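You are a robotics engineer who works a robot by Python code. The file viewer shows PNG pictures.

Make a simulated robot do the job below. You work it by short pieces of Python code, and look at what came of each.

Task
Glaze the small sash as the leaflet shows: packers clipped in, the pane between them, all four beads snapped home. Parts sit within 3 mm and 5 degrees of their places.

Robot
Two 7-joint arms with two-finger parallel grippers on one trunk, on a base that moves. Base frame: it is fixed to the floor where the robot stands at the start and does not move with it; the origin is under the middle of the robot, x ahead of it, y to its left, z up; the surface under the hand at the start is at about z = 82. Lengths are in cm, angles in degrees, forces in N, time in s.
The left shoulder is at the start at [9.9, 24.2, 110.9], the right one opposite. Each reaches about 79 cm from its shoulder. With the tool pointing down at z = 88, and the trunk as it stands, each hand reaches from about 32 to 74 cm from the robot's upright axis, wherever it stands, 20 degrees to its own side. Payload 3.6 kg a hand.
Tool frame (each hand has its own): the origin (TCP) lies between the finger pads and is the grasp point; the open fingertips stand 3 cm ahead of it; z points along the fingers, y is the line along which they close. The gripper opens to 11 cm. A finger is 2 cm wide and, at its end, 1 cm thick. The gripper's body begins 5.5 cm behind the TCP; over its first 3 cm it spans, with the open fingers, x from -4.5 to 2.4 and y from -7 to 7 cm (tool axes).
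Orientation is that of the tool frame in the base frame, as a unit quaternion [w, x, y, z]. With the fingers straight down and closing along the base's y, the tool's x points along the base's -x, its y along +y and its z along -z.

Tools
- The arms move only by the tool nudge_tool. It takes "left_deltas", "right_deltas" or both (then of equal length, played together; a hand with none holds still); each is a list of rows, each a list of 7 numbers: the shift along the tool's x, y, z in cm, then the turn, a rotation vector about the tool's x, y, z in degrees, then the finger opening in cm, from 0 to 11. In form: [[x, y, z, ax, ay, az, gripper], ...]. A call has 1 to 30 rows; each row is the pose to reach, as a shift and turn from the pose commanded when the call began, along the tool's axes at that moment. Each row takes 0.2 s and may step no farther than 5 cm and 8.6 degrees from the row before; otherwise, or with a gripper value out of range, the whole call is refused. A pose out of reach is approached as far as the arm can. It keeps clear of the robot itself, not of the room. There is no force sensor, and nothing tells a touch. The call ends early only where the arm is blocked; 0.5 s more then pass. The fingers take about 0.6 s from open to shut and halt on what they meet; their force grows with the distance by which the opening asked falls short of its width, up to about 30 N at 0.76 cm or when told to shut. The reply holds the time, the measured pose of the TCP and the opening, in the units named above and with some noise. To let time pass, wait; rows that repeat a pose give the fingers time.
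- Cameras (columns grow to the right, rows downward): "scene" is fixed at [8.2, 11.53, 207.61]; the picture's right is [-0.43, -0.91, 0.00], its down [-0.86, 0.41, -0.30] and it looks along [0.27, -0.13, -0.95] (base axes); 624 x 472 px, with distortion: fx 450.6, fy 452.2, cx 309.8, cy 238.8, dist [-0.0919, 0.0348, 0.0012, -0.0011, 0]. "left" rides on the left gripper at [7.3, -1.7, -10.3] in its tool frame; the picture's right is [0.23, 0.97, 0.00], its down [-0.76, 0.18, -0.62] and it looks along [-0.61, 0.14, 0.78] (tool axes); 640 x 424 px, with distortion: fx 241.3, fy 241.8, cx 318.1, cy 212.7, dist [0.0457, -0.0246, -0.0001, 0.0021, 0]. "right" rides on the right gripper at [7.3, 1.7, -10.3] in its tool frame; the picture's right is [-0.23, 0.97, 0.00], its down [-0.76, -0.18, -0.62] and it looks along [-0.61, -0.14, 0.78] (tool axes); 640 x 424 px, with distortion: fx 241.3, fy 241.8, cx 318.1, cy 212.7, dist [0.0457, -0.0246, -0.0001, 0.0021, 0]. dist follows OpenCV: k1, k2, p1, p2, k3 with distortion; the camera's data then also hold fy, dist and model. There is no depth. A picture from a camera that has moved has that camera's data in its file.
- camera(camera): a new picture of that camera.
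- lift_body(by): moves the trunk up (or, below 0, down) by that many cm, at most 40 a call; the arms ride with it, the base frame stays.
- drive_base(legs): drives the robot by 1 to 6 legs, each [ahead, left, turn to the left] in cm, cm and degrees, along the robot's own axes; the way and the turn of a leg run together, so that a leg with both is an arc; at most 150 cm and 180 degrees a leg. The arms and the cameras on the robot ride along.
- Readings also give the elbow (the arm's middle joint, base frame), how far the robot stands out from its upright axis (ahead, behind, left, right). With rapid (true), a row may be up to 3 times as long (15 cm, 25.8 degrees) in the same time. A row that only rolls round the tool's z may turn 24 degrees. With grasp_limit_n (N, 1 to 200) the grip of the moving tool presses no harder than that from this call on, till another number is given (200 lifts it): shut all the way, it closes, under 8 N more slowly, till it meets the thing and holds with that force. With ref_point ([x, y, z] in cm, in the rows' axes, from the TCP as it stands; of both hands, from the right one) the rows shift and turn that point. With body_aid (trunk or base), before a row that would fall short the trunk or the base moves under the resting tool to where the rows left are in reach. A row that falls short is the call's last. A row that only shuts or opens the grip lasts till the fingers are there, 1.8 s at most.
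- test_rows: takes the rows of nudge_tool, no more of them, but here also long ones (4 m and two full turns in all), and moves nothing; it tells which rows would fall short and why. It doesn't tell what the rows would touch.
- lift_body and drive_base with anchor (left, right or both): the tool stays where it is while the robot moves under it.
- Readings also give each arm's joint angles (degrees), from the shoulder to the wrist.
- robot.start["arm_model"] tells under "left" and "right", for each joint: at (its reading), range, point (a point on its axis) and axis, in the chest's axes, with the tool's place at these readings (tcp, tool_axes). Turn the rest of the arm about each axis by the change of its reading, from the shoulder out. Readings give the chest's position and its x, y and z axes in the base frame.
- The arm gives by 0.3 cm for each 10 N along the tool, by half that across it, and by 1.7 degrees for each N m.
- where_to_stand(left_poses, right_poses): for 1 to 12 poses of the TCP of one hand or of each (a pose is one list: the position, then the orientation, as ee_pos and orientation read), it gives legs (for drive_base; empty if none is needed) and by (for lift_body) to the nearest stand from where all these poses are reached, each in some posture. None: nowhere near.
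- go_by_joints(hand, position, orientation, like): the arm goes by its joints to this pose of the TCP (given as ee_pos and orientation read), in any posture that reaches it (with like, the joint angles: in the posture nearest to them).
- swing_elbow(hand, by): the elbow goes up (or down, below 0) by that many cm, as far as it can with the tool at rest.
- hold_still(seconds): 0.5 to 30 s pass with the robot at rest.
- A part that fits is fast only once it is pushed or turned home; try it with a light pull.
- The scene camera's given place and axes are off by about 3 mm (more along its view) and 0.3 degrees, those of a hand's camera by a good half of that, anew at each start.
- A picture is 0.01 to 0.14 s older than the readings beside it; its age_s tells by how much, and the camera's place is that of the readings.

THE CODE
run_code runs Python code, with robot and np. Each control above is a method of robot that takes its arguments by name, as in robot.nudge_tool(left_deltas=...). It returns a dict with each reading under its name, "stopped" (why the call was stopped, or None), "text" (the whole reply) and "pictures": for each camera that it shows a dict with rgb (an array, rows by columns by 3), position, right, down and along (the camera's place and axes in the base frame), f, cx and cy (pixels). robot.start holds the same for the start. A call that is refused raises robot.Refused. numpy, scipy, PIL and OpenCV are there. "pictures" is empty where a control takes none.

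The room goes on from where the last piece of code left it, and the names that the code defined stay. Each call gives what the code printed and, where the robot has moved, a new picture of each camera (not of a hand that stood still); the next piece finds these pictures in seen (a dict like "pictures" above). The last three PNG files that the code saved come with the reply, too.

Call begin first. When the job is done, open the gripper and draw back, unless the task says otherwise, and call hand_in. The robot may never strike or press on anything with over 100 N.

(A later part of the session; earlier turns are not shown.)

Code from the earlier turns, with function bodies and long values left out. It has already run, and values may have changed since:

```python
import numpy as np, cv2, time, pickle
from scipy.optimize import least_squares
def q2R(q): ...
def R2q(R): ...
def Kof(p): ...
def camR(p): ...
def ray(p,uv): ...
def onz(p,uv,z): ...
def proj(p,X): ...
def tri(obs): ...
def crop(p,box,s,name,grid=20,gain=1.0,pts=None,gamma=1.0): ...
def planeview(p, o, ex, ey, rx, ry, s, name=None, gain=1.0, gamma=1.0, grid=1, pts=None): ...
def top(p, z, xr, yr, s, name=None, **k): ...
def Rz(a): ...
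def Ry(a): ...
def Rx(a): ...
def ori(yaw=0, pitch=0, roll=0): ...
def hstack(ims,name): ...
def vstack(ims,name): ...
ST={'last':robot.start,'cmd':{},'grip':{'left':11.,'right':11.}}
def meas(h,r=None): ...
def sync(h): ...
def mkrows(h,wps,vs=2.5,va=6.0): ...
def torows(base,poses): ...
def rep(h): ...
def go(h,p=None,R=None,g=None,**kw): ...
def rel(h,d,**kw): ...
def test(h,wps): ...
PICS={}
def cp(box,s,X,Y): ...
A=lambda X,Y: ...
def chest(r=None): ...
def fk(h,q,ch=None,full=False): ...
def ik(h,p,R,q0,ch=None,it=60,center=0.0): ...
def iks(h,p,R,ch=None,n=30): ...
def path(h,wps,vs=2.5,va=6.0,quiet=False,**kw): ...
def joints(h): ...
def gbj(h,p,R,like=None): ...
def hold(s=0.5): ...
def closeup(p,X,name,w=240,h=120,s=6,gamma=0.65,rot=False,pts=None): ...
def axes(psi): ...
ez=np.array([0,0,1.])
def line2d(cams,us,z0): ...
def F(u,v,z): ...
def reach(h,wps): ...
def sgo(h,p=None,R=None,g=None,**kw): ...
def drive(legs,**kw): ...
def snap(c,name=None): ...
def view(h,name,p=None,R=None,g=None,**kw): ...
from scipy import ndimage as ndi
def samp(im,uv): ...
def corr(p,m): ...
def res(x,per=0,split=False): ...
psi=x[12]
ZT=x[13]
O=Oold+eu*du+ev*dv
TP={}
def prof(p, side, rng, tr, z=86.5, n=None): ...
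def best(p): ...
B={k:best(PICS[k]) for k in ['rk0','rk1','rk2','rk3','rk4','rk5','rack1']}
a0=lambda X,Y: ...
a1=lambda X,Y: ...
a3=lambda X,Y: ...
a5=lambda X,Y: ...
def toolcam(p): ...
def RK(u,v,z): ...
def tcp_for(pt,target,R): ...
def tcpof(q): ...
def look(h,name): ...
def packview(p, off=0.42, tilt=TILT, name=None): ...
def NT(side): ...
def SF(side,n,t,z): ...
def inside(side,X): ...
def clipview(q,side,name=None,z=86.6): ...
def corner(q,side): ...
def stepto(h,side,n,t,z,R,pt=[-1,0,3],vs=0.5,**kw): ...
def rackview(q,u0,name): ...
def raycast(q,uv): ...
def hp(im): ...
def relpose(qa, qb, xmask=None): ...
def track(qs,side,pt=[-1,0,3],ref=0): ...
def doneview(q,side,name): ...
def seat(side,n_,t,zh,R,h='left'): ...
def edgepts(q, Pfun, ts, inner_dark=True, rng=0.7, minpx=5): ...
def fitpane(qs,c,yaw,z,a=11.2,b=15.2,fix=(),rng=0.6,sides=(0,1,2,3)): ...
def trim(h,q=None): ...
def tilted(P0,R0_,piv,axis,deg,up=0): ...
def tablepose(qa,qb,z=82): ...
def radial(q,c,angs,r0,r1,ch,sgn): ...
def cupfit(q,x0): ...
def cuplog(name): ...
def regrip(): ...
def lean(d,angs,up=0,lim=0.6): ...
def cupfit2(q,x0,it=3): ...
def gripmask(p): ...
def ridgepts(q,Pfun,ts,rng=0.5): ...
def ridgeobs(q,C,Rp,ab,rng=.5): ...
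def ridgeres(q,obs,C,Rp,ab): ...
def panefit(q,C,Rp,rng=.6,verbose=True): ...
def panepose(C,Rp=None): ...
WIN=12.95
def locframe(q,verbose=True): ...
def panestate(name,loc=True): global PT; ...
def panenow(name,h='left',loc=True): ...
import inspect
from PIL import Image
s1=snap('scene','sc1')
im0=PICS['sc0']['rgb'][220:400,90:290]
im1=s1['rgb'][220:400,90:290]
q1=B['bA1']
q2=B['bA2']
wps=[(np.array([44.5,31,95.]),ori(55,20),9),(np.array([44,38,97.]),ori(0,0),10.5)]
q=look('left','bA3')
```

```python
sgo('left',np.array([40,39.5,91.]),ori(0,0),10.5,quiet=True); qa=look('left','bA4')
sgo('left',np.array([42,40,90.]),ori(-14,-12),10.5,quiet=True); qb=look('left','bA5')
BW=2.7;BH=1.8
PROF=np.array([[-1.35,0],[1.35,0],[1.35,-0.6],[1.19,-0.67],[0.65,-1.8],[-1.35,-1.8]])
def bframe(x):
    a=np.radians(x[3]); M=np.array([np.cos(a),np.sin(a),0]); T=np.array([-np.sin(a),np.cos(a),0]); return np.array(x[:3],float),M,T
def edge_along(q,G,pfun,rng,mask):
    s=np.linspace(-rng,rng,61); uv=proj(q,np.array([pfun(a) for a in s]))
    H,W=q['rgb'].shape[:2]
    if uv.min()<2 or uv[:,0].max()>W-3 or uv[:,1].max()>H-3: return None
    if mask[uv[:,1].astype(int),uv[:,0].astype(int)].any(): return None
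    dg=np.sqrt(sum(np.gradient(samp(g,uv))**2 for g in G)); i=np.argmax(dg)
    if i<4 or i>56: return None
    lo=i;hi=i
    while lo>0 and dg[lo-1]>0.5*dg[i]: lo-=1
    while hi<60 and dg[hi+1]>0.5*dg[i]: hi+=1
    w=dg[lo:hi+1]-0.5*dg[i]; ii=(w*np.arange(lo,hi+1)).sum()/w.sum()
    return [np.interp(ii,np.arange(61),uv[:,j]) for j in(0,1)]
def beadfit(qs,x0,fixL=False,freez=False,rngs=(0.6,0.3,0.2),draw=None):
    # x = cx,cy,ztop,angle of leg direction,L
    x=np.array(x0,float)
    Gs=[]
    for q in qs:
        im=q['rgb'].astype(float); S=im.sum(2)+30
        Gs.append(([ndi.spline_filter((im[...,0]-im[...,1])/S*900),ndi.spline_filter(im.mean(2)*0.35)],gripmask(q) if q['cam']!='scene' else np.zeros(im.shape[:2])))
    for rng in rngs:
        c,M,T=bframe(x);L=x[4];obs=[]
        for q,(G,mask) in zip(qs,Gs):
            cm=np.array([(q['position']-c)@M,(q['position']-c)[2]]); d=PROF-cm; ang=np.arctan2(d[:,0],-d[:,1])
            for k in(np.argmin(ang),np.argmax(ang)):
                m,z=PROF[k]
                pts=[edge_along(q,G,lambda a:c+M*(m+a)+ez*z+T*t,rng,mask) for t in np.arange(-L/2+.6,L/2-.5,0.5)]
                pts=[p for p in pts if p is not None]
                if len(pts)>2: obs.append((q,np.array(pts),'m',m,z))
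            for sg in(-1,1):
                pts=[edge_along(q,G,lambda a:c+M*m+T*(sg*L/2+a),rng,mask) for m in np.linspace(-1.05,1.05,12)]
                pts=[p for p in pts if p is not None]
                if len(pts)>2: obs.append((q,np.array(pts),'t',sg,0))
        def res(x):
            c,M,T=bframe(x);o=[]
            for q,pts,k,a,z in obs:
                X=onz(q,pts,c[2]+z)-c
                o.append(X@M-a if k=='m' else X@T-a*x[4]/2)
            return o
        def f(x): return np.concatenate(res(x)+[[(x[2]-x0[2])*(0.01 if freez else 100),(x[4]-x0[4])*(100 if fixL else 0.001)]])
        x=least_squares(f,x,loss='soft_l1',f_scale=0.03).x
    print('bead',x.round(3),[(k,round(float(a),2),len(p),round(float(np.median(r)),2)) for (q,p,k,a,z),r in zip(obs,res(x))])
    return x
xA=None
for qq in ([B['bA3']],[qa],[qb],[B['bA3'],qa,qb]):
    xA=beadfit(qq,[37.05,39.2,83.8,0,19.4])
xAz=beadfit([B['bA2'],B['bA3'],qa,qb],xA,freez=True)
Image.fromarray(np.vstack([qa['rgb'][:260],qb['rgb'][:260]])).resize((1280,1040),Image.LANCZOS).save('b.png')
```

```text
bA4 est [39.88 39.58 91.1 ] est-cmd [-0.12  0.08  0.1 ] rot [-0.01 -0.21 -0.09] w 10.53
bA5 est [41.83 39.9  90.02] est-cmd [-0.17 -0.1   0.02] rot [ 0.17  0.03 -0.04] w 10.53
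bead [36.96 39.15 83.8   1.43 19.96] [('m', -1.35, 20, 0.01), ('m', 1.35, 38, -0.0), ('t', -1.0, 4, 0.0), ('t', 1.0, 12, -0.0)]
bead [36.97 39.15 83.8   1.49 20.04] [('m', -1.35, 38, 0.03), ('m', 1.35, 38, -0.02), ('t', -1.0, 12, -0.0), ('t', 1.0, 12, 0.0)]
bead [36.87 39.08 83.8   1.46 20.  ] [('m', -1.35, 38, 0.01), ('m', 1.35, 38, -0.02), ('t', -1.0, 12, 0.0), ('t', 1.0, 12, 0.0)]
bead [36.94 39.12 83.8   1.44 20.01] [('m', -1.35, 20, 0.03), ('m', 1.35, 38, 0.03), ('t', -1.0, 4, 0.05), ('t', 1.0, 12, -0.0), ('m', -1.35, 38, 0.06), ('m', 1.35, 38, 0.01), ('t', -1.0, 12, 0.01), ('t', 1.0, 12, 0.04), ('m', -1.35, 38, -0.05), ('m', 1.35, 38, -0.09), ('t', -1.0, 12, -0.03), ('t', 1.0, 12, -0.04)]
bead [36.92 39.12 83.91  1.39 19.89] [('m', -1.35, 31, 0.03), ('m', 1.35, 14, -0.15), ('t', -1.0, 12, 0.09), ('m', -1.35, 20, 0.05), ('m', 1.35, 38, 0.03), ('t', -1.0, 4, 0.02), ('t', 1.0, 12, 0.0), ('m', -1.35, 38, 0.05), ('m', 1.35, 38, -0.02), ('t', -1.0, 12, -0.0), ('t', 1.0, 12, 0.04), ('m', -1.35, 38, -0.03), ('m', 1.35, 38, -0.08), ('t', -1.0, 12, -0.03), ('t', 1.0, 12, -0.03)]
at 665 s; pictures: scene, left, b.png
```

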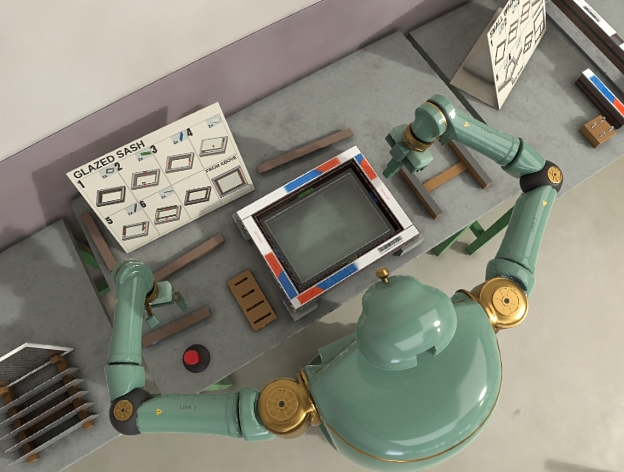

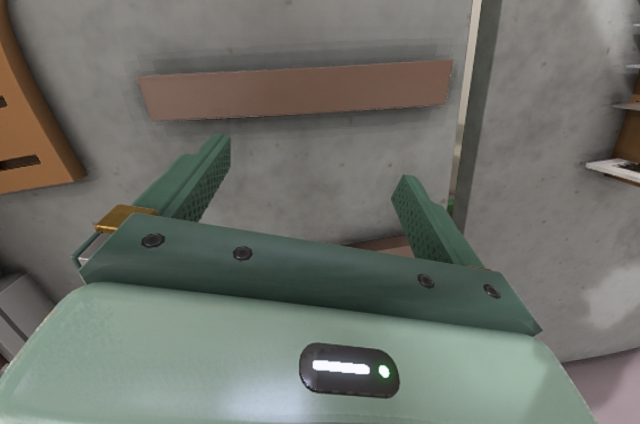

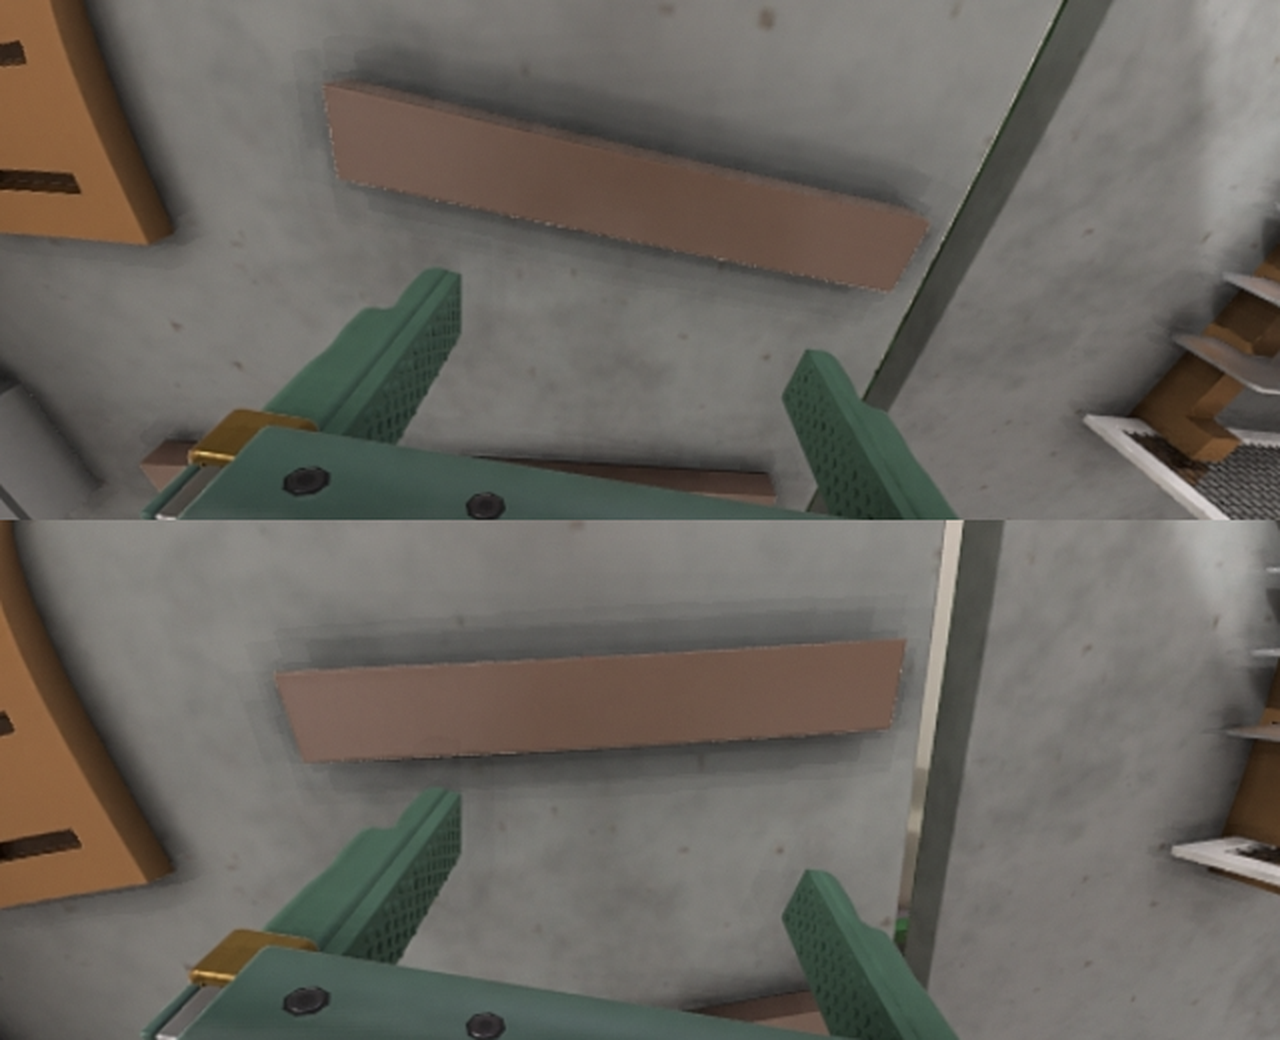

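```python
PROF=np.array([[-1.305,0],[1.305,0],[1.305,-0.55],[1.15,-0.63],[0.645,-1.71],[-1.305,-1.71]])
xA=beadfit([B['bA3'],qa,qb],[36.94,39.12,84.0,1.44,19.8])
RA=ori(90+xA[3],0); pA=np.array([xA[0],xA[1],86.45])
wps=[(np.array([40,39.5,93.]),ori(10,0),6),(pA+[0,0,5],RA,5.5),(pA+[0,0,1.6],RA,5.5)]
if reach('left',wps+[(pA,RA,5.5)]):
    path('left',wps)
    q=look('left','bA6'); print(joints('left'))
    x=beadfit([q],xA,fixL=True,rngs=(0.3,0.2))
    Image.fromarray(q['rgb']).resize((1280,848),Image.LANCZOS).save('b.png')
```

```text
bead [36.9  39.11 84.    1.45 19.8 ] [('m', -1.3, 20, 0.03), ('m', 1.3, 38, 0.08), ('t', -1.0, 4, 0.01), ('t', 1.0, 12, 0.01), ('m', -1.3, 38, -0.01), ('m', 1.3, 38, 0.01), ('t', -1.0, 12, 0.01), ('t', 1.0, 12, 0.03), ('m', -1.3, 38, -0.05), ('m', 1.3, 38, -0.02), ('t', -1.0, 12, -0.02), ('t', 1.0, 12, -0.03)]
left t 669.4 pos [36.97 39.16 88.01] err [ 0.07  0.05 -0.04] rot err [ 0.16  0.33 -0.15] w 5.51
bA6 est [36.94 39.16 88.04] est-cmd [ 0.04  0.04 -0.01] rot [ 0.12  0.14 -0.12] w 5.51
[ 80.9  86.6 -83.  112.6 112.3 -94.3 146.3]
bead [36.85 49.41 84.    1.11 19.8 ] []
at 670 s; pictures: scene, left, b.png
```

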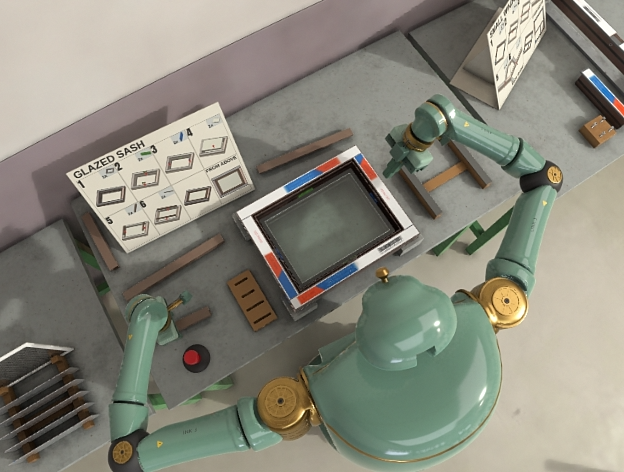

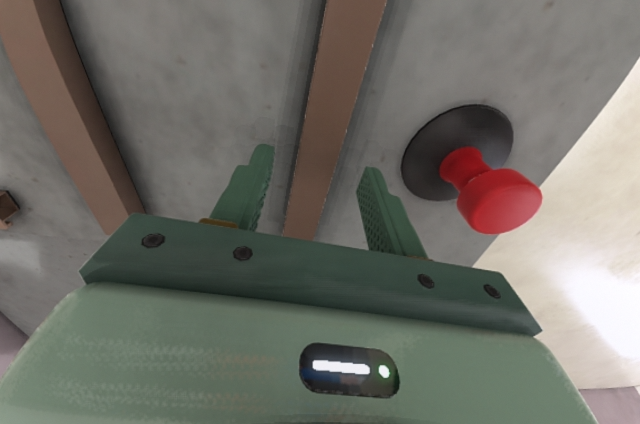

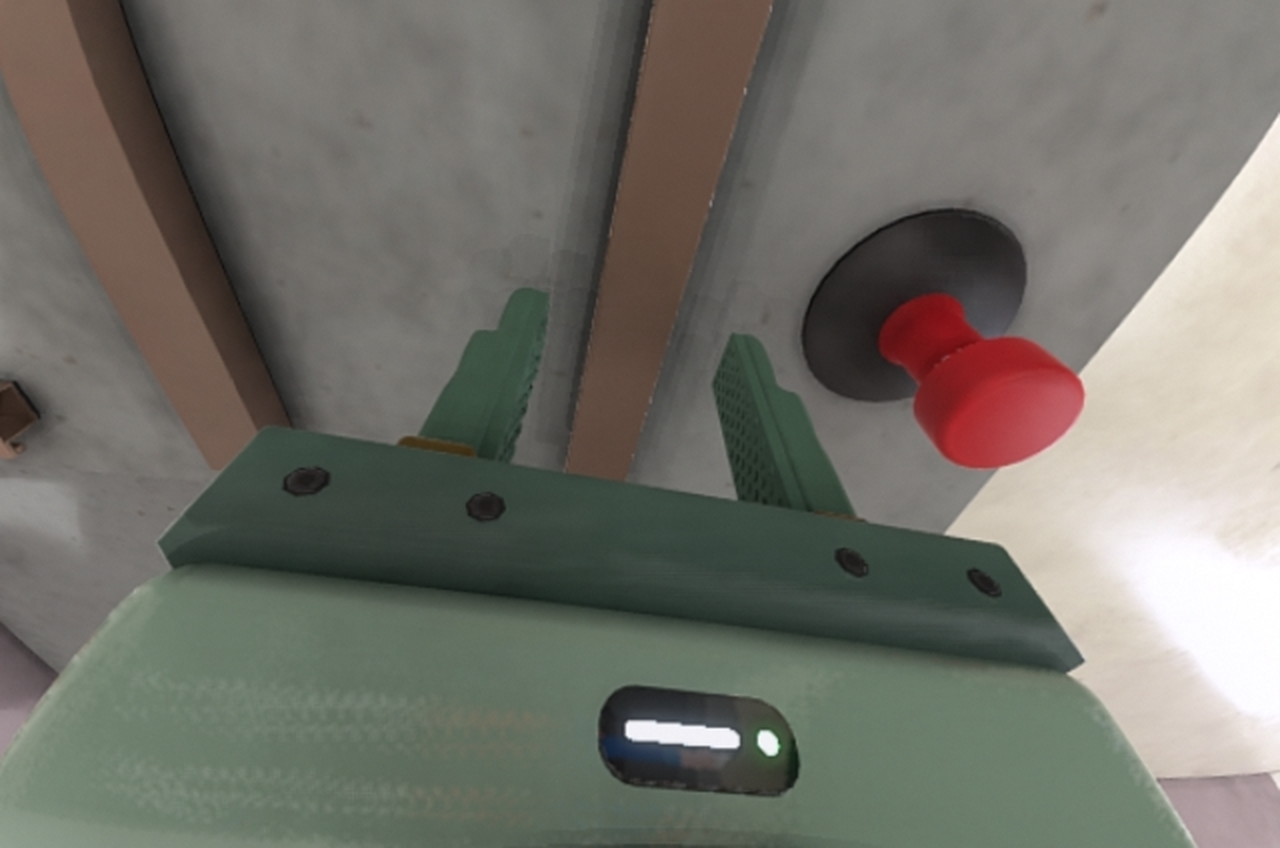

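```python
src=inspect.getsource(beadfit).replace("[[(x[2]-x0[2])*(0.01 if freez else 100),","[[(x[0]-x0[0])*0.02,(x[1]-x0[1])*0.02,(x[2]-x0[2])*(0.01 if freez else 100),")
exec(src); BEADSRC=src
x=beadfit([B['bA6']],xA,fixL=True,rngs=(0.3,0.2))
go('left',pA+[-0.04,-0.04,0],RA,4.0,vs=0.6); q=look('left','bA7'); x=beadfit([q],xA,fixL=True,rngs=(0.3,0.2))
go('left',None,None,0,grasp_limit_n=200); q=look('left','bA8'); x=beadfit([q],xA,fixL=True,rngs=(0.3,0.2))
P,R=tcpof(q); c,M,T=bframe(xA); print('bead centre in tool',R.T@(c-P))
go('left',pA+[0,0,2],RA,0,vs=0.5); q2=look('left','bA9')
Image.fromarray(np.hstack([q['rgb'][:260,220:440],q2['rgb'][:260,220:440]])).resize((1320,780),Image.LANCZOS).save('b.png')
```

```text
bead [37.05 39.12 84.    1.04 19.8 ] [('m', -1.3, 11, -0.01), ('m', 1.3, 12, 0.01)]
left t 670.9 pos [36.82 39.04 86.32] err [-0.04 -0.03 -0.13] rot err [-0.08 -0.08 -0.15] w 4.01
bA7 est [36.78 39.07 86.4 ] est-cmd [-0.09 -0.   -0.05] rot [-0.04 -0.23 -0.14] w 4.01
bead [36.96 39.12 84.    1.31 19.8 ] [('m', -1.3, 5, -0.01), ('m', 1.3, 6, 0.0)]
left t 672.0 pos [36.79 39.08 86.35] err [-0.07  0.01 -0.1 ] rot err [ 0.   -0.16 -0.15] w 2.57
bA8 est [36.75 39.12 86.41] est-cmd [-0.12  0.04 -0.04] rot [-0.04 -0.22 -0.13] w 2.57
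bead [36.74 39.11 84.    1.63 19.8 ] [('m', -1.3, 5, 0.0), ('m', 1.3, 6, -0.01)]
bead centre in tool [ 0.   -0.15  2.41]
left t 673.8 pos [36.78 39.19 88.33] err [-0.12  0.08 -0.12] rot err [-0.24 -0.41  0.01] w 2.57
bA9 est [36.8  39.23 88.38] est-cmd [-0.1   0.11 -0.07] rot [-0.17 -0.24 -0.12] w 2.57
at 674 s; pictures: scene, left, b.png
```

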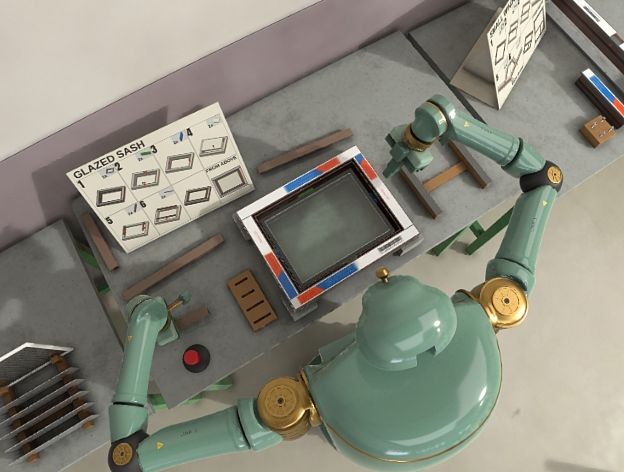

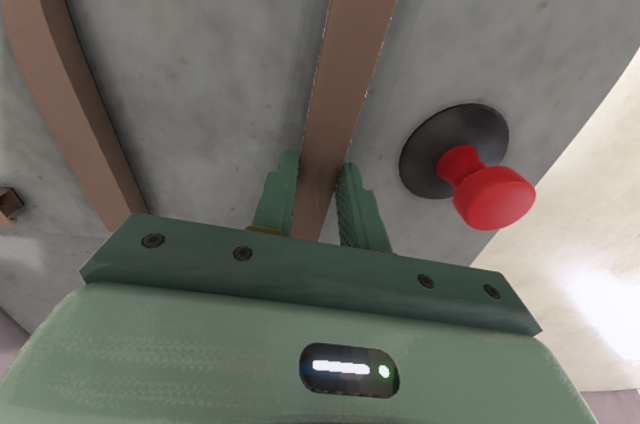

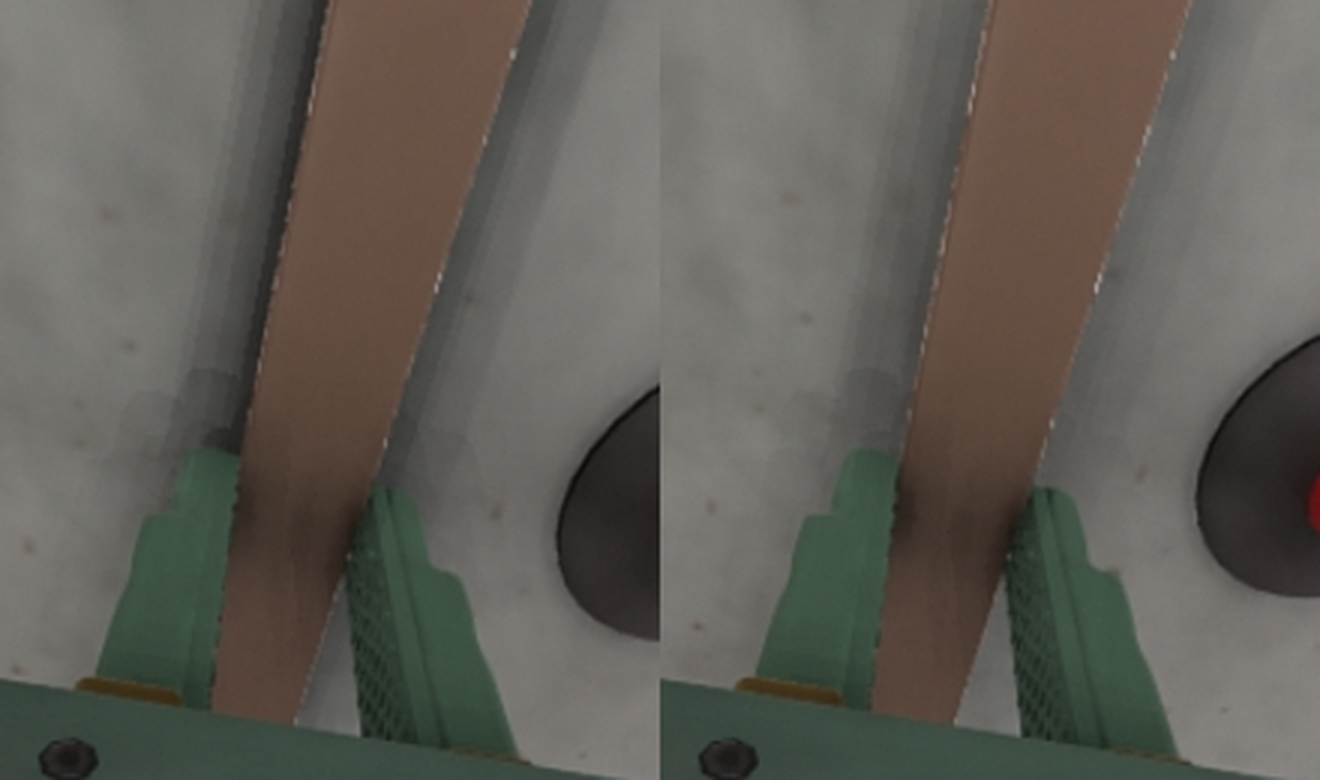

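```python
BT=np.array([0,0,2.41])
Rk=ori(psi,0)
wps=[(pA+[2,-2,10],RA,0),(np.array([42,25,99.]),ori(50,0),0),(np.array([44,12,100.]),Rk,0)]
if reach('left',wps): path('left',wps,vs=2.0,va=6)
drive([[0,-9,0]])
def campose(h,cam,yaw,pitch):
    R=ori(yaw,pitch); return np.array(cam)-R@TP[h],R
pv,Rv=campose('right',SF(3,15.3+24,0,112),psi+90+10,8); print(pv,ST['cmd']['right'][0])
sgo('right',pv,Rv,0)
q=look('right','r3a')
Image.fromarray(q['rgb']).resize((1280,848),Image.LANCZOS).save('b.png')
```

```text
left t 678.9 pos [ 43.95  12.15 100.09] err [-0.05  0.15  0.09] rot err [ 0.    0.   -0.06] w 2.57
stopped None base [-2.89, -14.49, -0.0]
[ 48.03 -40.52 102.89] [ 45.72 -37.05 106.06]
right t 682.0 pos [ 48.08 -40.52 102.89] err [ 0.05 -0.    0.  ] rot err [0.34 0.2  0.08] w 0.01
r3a est [ 48.04 -40.46 102.89] est-cmd [0.01 0.05 0.  ] rot [0.3  0.08 0.02] w 0.01
at 683 s; pictures: scene, right, left, b.png
```

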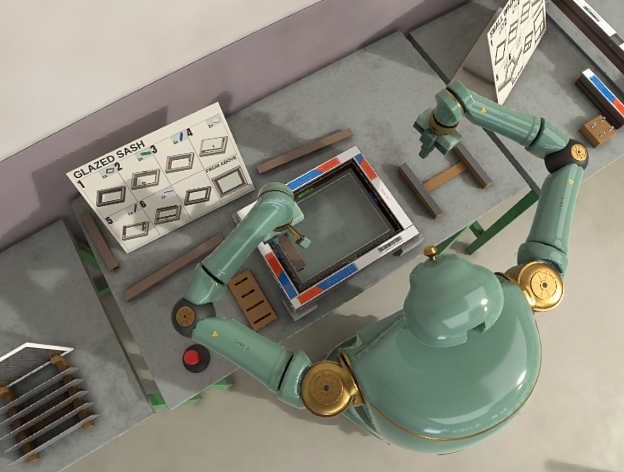

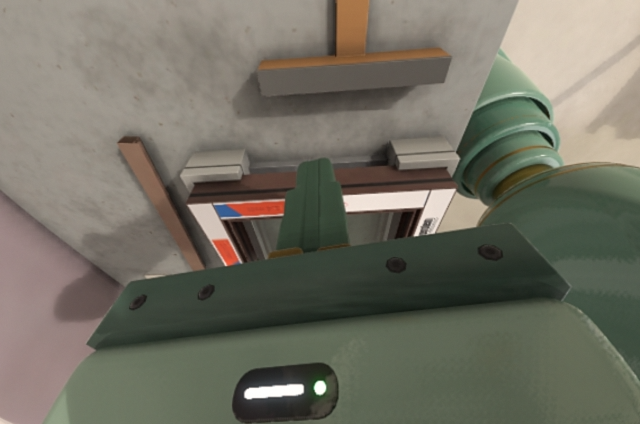

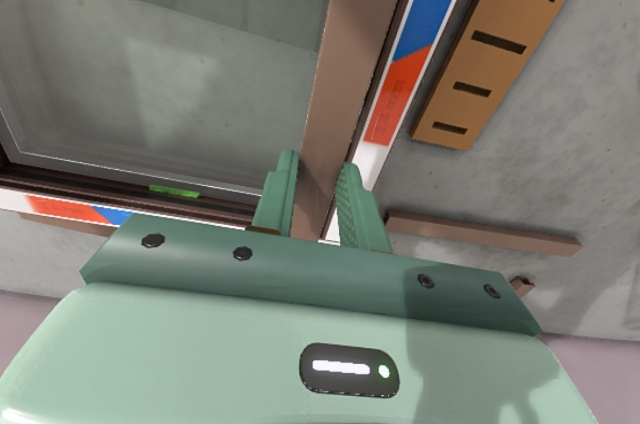

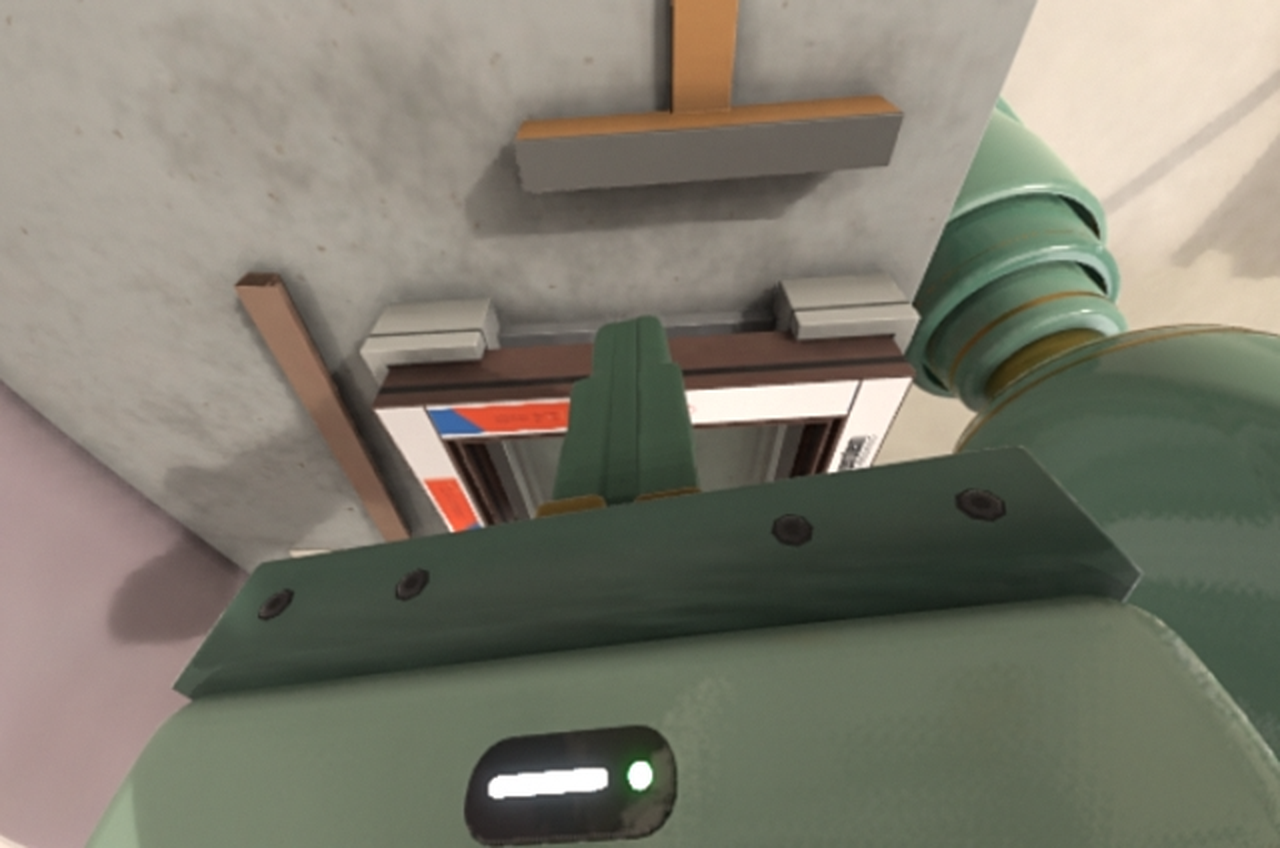

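```python
pv,Rv=campose('right',SF(3,15.3+26,0,109),psi+90+10,33); print(pv)
sgo('right',pv,Rv,0,quiet=True)
def bead_tcp(side,n,t,ztop,R,BT=BT): return SF(side,n,t,ztop)-R@BT
print(NT(3), SF(3,15.3,0,91))
wps=[(bead_tcp(3,12,0,97.5,Rk),Rk,0),(bead_tcp(3,14.9,0,94.5,Rk),Rk,0)]
if reach('left',wps+[(bead_tcp(3,15.3,0,91.3,Rk),Rk,0)]): path('left',wps,vs=2.0)
ql=look('left','l3a'); qr=look('right','r3b'); print(joints('left'))
Image.fromarray(np.vstack([ql['rgb'][:260],qr['rgb'][:260]])).resize((1280,1040),Image.LANCZOS).save('b.png')
```

```text
[ 47.39 -39.58 104.38]
(array([ 0.11, -0.99, -0.  ]), array([ 0.99,  0.11, -0.  ])) [ 46.09 -25.42  91.  ]
left t 687.5 pos [ 46.12 -25.06  96.99] err [ 0.07 -0.04  0.08] rot err [ 0.11  0.01 -0.06] w 2.57
l3a est [ 46.04 -25.04  96.96] est-cmd [-0.01 -0.02  0.05] rot [-0.04  0.04 -0.09] w 2.57
r3b est [ 47.33 -39.65 104.37] est-cmd [-0.06 -0.07 -0.01] rot [0.08 0.05 0.15] w 0.01
[  95.6   -8.6  -80.8   67.1  122.7 -120.1  122.4]
at 689 s; pictures: scene, right, left, b.png
```

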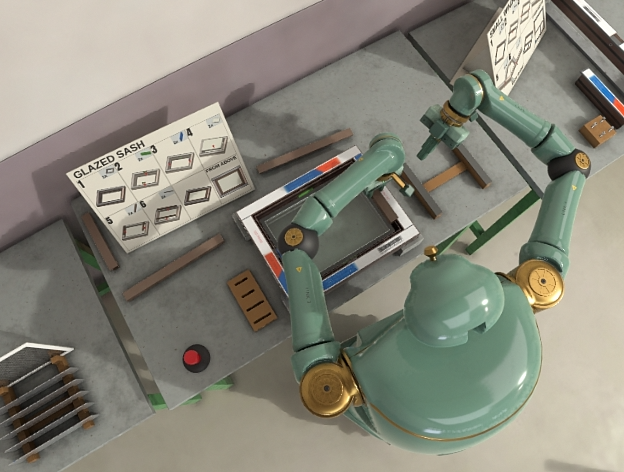

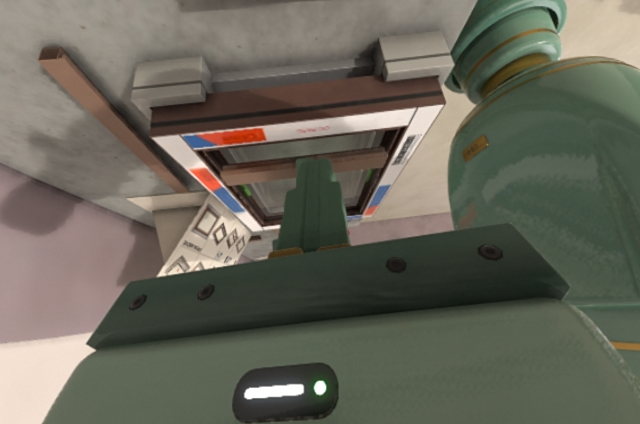

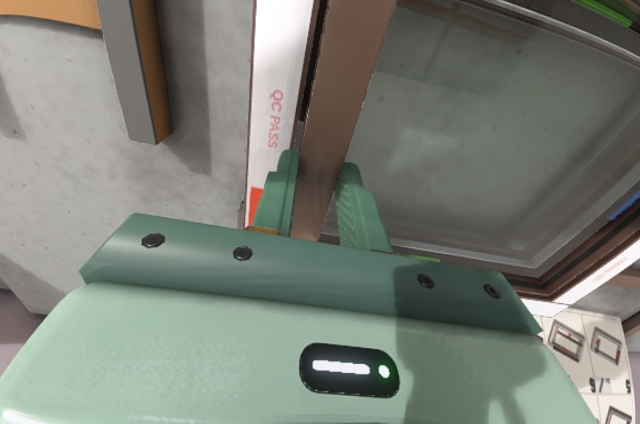

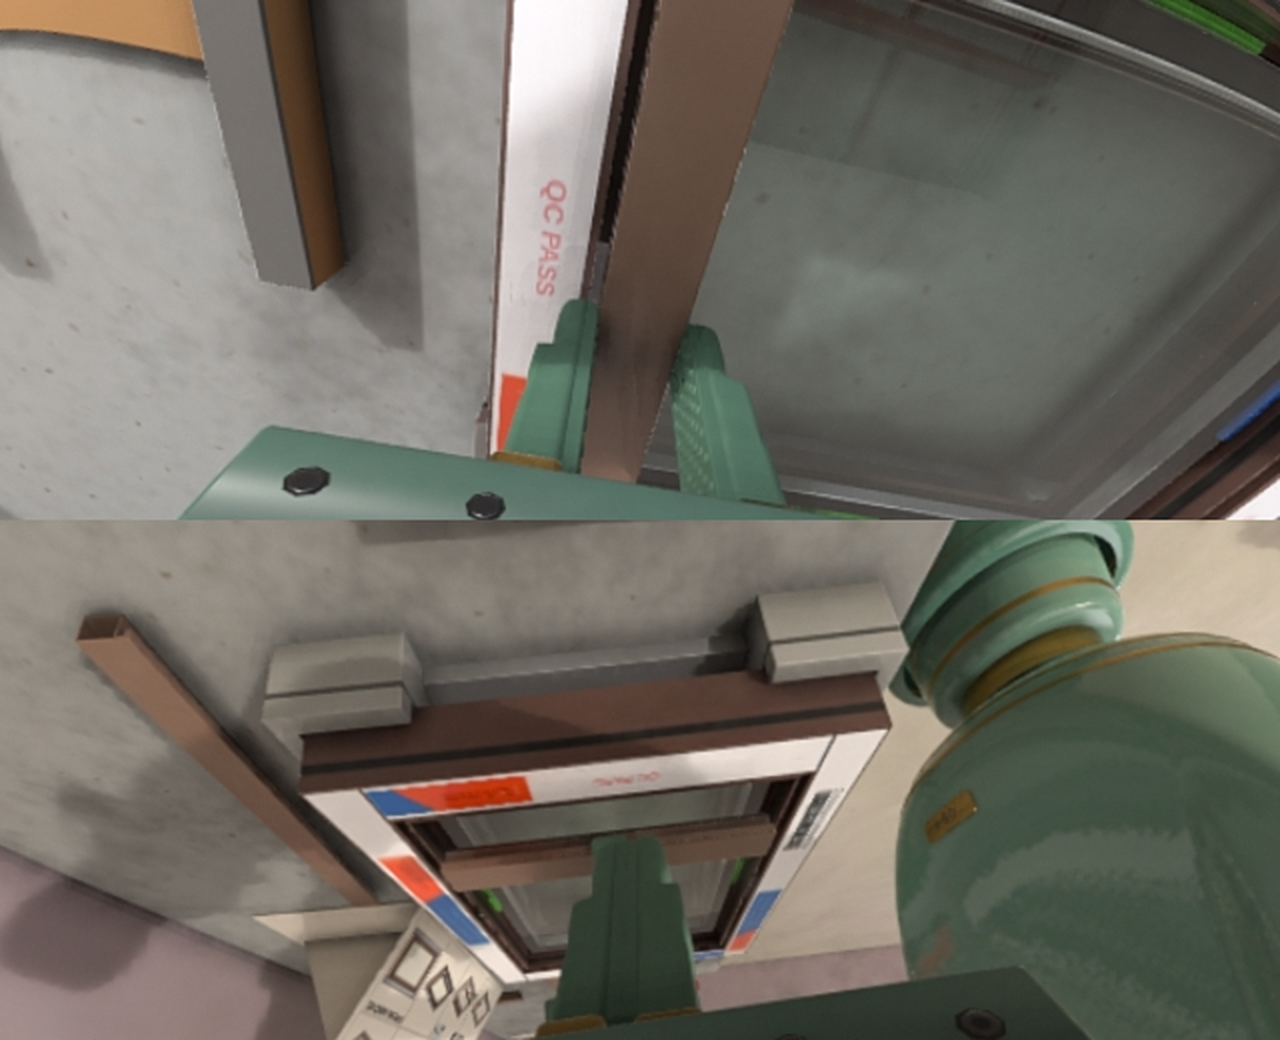

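```python
def edge_lum(q,G,pfun,rng,sign=0):
    s=np.linspace(-rng,rng,61); uv=proj(q,np.array([pfun(a) for a in s]))
    H,W=q['rgb'].shape[:2]
    if uv.min()<2 or uv[:,0].max()>W-3 or uv[:,1].max()>H-3: return None
    dg=np.gradient(samp(G,uv)); dg=np.abs(dg) if sign==0 else sign*dg
    i=np.argmax(dg)
    if i<3 or i>57: return None
    lo=i;hi=i
    while lo>0 and dg[lo-1]>0.5*dg[i]: lo-=1
    while hi<60 and dg[hi+1]>0.5*dg[i]: hi+=1
    w=dg[lo:hi+1]-0.5*dg[i]; ii=(w*np.arange(lo,hi+1)).sum()/w.sum()
    return np.interp(ii,np.arange(61),s)
def sideview(q,side,z,nr,tr,s,name,gamma=0.6,grid=1):
    N,T=NT(side); return planeview(q,O*np.array([1,1,0])+ez*z,T,N,tr,nr,s,name,grid=grid,gamma=gamma)
def endpos(q,side,z,ns,L,rng=0.5):
    N,T=NT(side); im=q['rgb'].astype(float); G=ndi.spline_filter(im[...,0]); out=[]
    for sg in(-1,1):
        a=[edge_lum(q,G,lambda s:SF(side,n,sg*(L/2+s),z),rng,-1) for n in ns]; a=[v for v in a if v is not None]
        out.append(sg*(L/2+np.median(a)) if a else np.nan)
    return np.array(out)
def railpos(q,side):
    # t of the white inner edges of the two neighbouring sides, near this side
    N,T=NT(side); h=WIN+4*(side%2); L=WIN+4*(1-side%2); G=ndi.spline_filter(q['rgb'].astype(float)@np.array([.3,.59,.11])); out=[]
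    for sg in(-1,1):
        a=[edge_lum(q,G,lambda s:SF(side,n,sg*(L+s),ZT),0.45,1) for n in np.linspace(h-3.5,h-0.4,14)]; a=[v for v in a if v is not None]
        out.append(sg*(L+np.median(a)) if a else np.nan)
    return np.array(out)
print(O,ZT,WIN)
go('left',bead_tcp(3,14.95,0,92.2,Rk),Rk,0,vs=0.6)
ql=look('left','l3b'); qr=look('right','r3c')
P,R=tcpof(ql); c=P+R@BT; print('bead by arm',inside(3,c))
zt=c[2]
e=endpos(qr,3,zt,np.linspace(14.0,15.9,12),19.8); r=railpos(qr,3); print('ends',e,'rails',r,'centre off',e.mean()-r.mean(),'L',np.diff(e)*25.9/np.diff(r))
a=sideview(qr,3,zt,(12,19),(-15,15),45,'a.png')
b=sideview(locframe(ql),3,zt,(12,19),(-9,3),110,'b.png')
```

```text
[ 44.36 -10.22   0.  ] 90.97192039697049 12.95
left t 689.8 pos [ 46.08 -25.    94.42] err [ 0.03  0.07 -0.19] rot err [ 0.11  0.01 -0.06] w 2.57
l3b est [ 46.05 -25.    94.48] est-cmd [ 0.    0.08 -0.13] rot [ 0.04  0.04 -0.09] w 2.57
r3c est [ 47.33 -39.65 104.38] est-cmd [-0.06 -0.07 -0.  ] rot [0.08 0.05 0.15] w 0.01
bead by arm [14.87  0.01 92.07]
ends [-9.89 10.02] rails [-12.94  12.94] centre off 0.06521377805948791 L [19.93]
  loc [-0.08  0.04 -0.05 -0.01  0.    0.01] [(0, 5, 0.0), (1, 20, -0.0), (3, 8, -0.01)]
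at 691 s; pictures: scene, left, a.png, b.png
```

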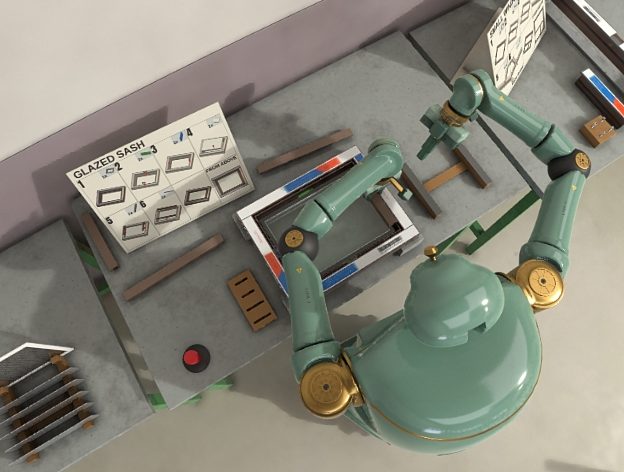

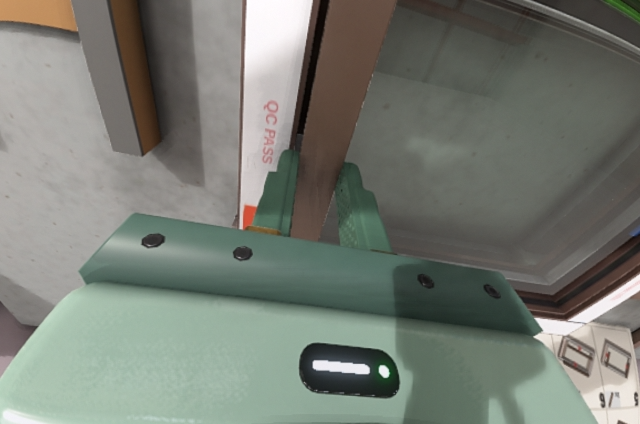

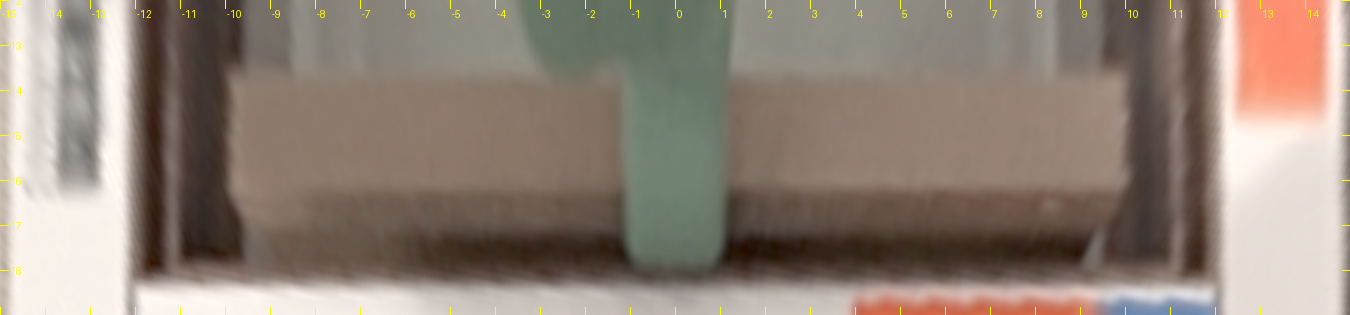

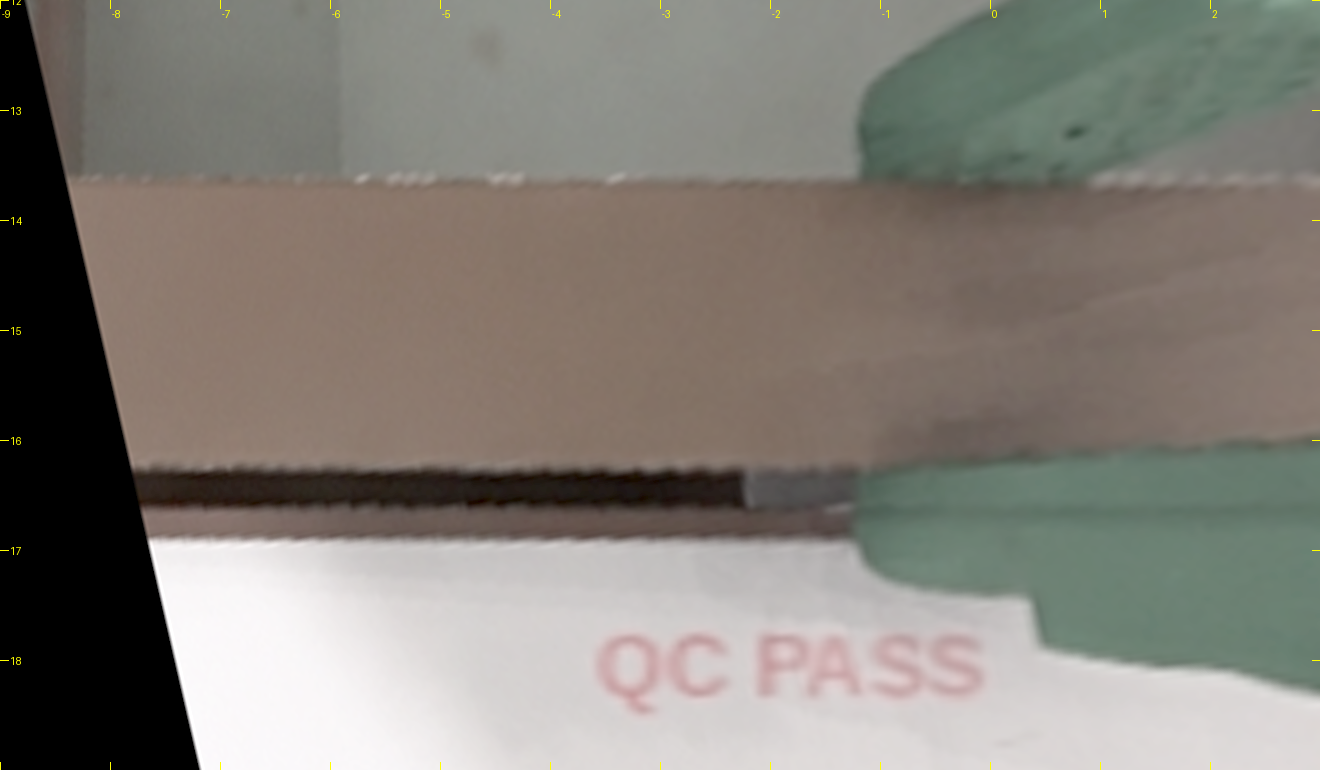

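```python
def latpos(q,side,zt,ts,n0):
    # outer / inner top edges of the held bead, and the white edge, by the holding hand's camera
    G=ndi.spline_filter(q['rgb'].astype(float)@np.array([.3,.59,.11])); im=q['rgb'].astype(float); C=ndi.spline_filter((im[...,0]-im[...,1])/(im.sum(2)+30)*900)
    h=WIN+4*(side%2); res=[]
    for (Gm,n,z,rg,sg) in ((G,h,ZT,0.2,1),(C,n0-1.305,zt,0.25,1)):
        a=[(t,edge_lum(q,Gm,lambda s:SF(side,n+s,t,z),rg,sg)) for t in ts]; a=np.array([v for v in a if v[1] is not None])
        k=np.polyfit(a[:,0],a[:,1],1); r=a[:,1]-np.polyval(k,a[:,0]); g=abs(r)<2.5*np.median(abs(r))+0.005; k=np.polyfit(a[g,0],a[g,1],1)
        res.append((n+np.polyval(k,np.mean(ts)),np.degrees(k[0])))
    w,b=res; ni=b[0]-(w[0]-h)
    print('   white %.2f (%.2f deg)  bead inner edge %.2f -> centre n %.2f  yaw %.2f'%(w[0],w[1],ni,ni+1.305,b[1]-w[1]))
    return ni+1.305
def bstate(side,h,o,name,L=19.85,ts=np.arange(-7,-1.6,0.2)):
    ql=look(h,name+'h'); P,R=tcpof(ql); c=P+R@BT; n,t,z=inside(side,c); print('   bead by arm',np.round([n,t,z],2))
    nn=latpos(ql,side,z,ts,n)
    if o:
        es=[]
        for k in range(2):
            qr=best(snap(o)); e=endpos(qr,side,z,np.linspace(n-.9,n+1,12),L); r=railpos(qr,side); es.append(e.mean()-r.mean())
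        B[name+'o']=qr
        print('   ends',e,'rails',r,'centre off',np.round(es,3),'L',np.diff(e)*(2*(WIN+4*(1-side%2)))/np.diff(r))
    return n,t,z,nn
def nudge(h,side,dn=0,dt=0,dz=0,g=None,vs=0.3):
    N,T=NT(side); p,R=ST['cmd'][h]; go(h,p+N*dn+T*dt+ez*dz,R,g,vs=vs,quiet=True)
bstate(3,'left','right','s0')
nudge('left',3,dn=0.15,dt=-0.06,dz=-0.38); bstate(3,'left','right','s1')
nudge('left',3,dn=0.15); bstate(3,'left','right','s2')
nudge('left',3,dn=0.1); bstate(3,'left','right','s3')
b=sideview(B['s3h'],3,91.65,(12,19),(-9,3),110,'b.png')
```

```text
s0h est [ 46.06 -25.    94.48] est-cmd [ 0.01  0.08 -0.13] rot [ 0.04  0.04 -0.1 ] w 2.57
   bead by arm [14.87  0.01 92.07]
   white 16.86 (-0.01 deg)  bead inner edge 13.67 -> centre n 14.98  yaw 0.14
   ends [-9.88 10.01] rails [-12.94  12.94] centre off [0.06 0.06] L [19.91]
s1h est [ 46.11 -25.08  94.16] est-cmd [ 0.1   0.15 -0.07] rot [ 0.02  0.02 -0.09] w 2.57
   bead by arm [14.96  0.05 91.75]
   white 16.86 (0.00 deg)  bead inner edge 13.76 -> centre n 15.06  yaw 0.21
   ends [-9.88  9.93] rails [-12.94  12.93] centre off [0.03 0.03] L [19.84]
s2h est [ 46.04 -25.34  94.31] est-cmd [0.01 0.03 0.08] rot [-0.    0.01 -0.11] w 2.57
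   bead by arm [15.22 -0.05 91.9 ]
   white 16.96 (0.16 deg)  bead inner edge 13.92 -> centre n 15.22  yaw 0.01
   ends [-9.79  9.87] rails [-12.93  12.94] centre off [0.03 0.04] L [19.69]
s3h est [ 46.05 -25.48  94.09] est-cmd [ 0.01 -0.01 -0.14] rot [ 0.03  0.03 -0.04] w 2.57
   bead by arm [15.36 -0.05 91.68]
   white 16.99 (0.07 deg)  bead inner edge 14.03 -> centre n 15.33  yaw -0.14
   ends [-9.87  9.93] rails [-12.94  12.94] centre off [0.02 0.03] L [19.81]
at 695 s; pictures: scene, left, b.png
```

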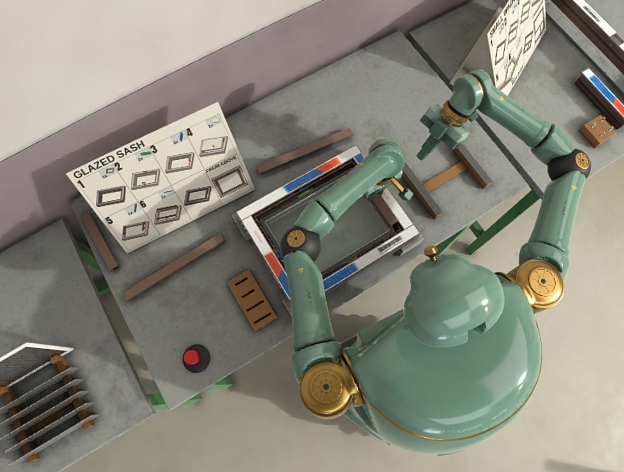

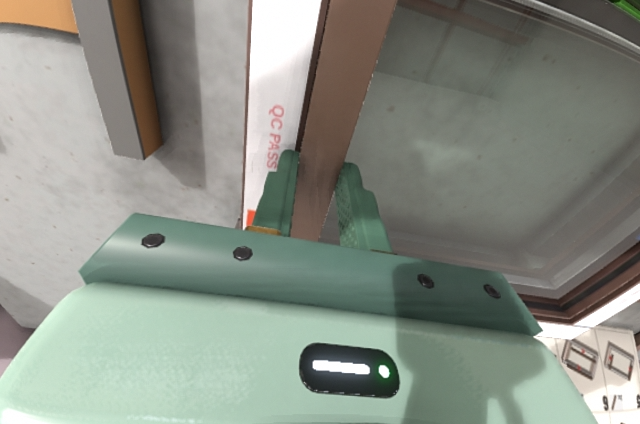

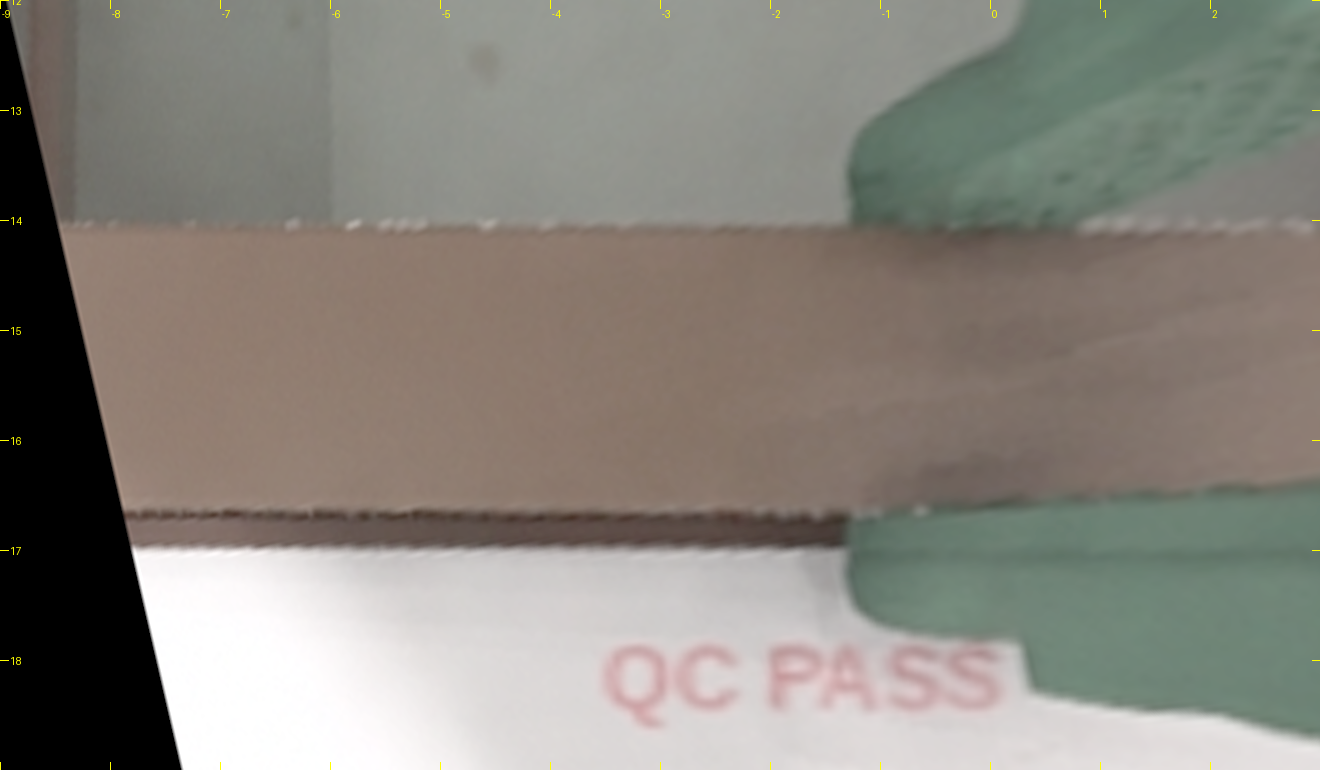

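```python
nudge('left',3,dn=0.02,dz=-0.12); bstate(3,'left','right','s4')
go('left',None,None,2.9); hold(); 
bstate(3,'left','right','s5')
a=sideview(B['s4h'],3,91.55,(13,18),(-9,3),110,'a.png')
b=sideview(B['s5h'],3,91.2,(13,18),(-9,3),110,'b.png')
c=sideview(B['s5o'],3,91.2,(12,19),(-15,15),45,'c.png')
```

```text
s4h est [ 46.19 -25.49  93.96] est-cmd [ 0.15  0.01 -0.15] rot [ 0.07  0.03 -0.05] w 2.57
   bead by arm [15.37  0.09 91.55]
   white 16.99 (0.11 deg)  bead inner edge 14.05 -> centre n 15.36  yaw 0.10
   ends [-9.85 10.04] rails [-12.94  12.94] centre off [0.1 0.1] L [19.91]
left t 696.3 pos [ 46.18 -25.51  93.99] err [ 0.14 -0.01 -0.12] rot err [ 0.11  0.12 -0.06] w 2.97
s5h est [ 46.16 -25.46  94.01] est-cmd [ 0.12  0.04 -0.1 ] rot [ 0.07  0.09 -0.05] w 2.97
   bead by arm [15.34  0.06 91.6 ]
   white 16.99 (0.12 deg)  bead inner edge 14.14 -> centre n 15.44  yaw 0.30
   ends [-9.75  9.72] rails [-12.93  12.94] centre off [-0.01 -0.02] L [19.49]
at 697 s; pictures: scene, left, a.png, b.png, c.png
```

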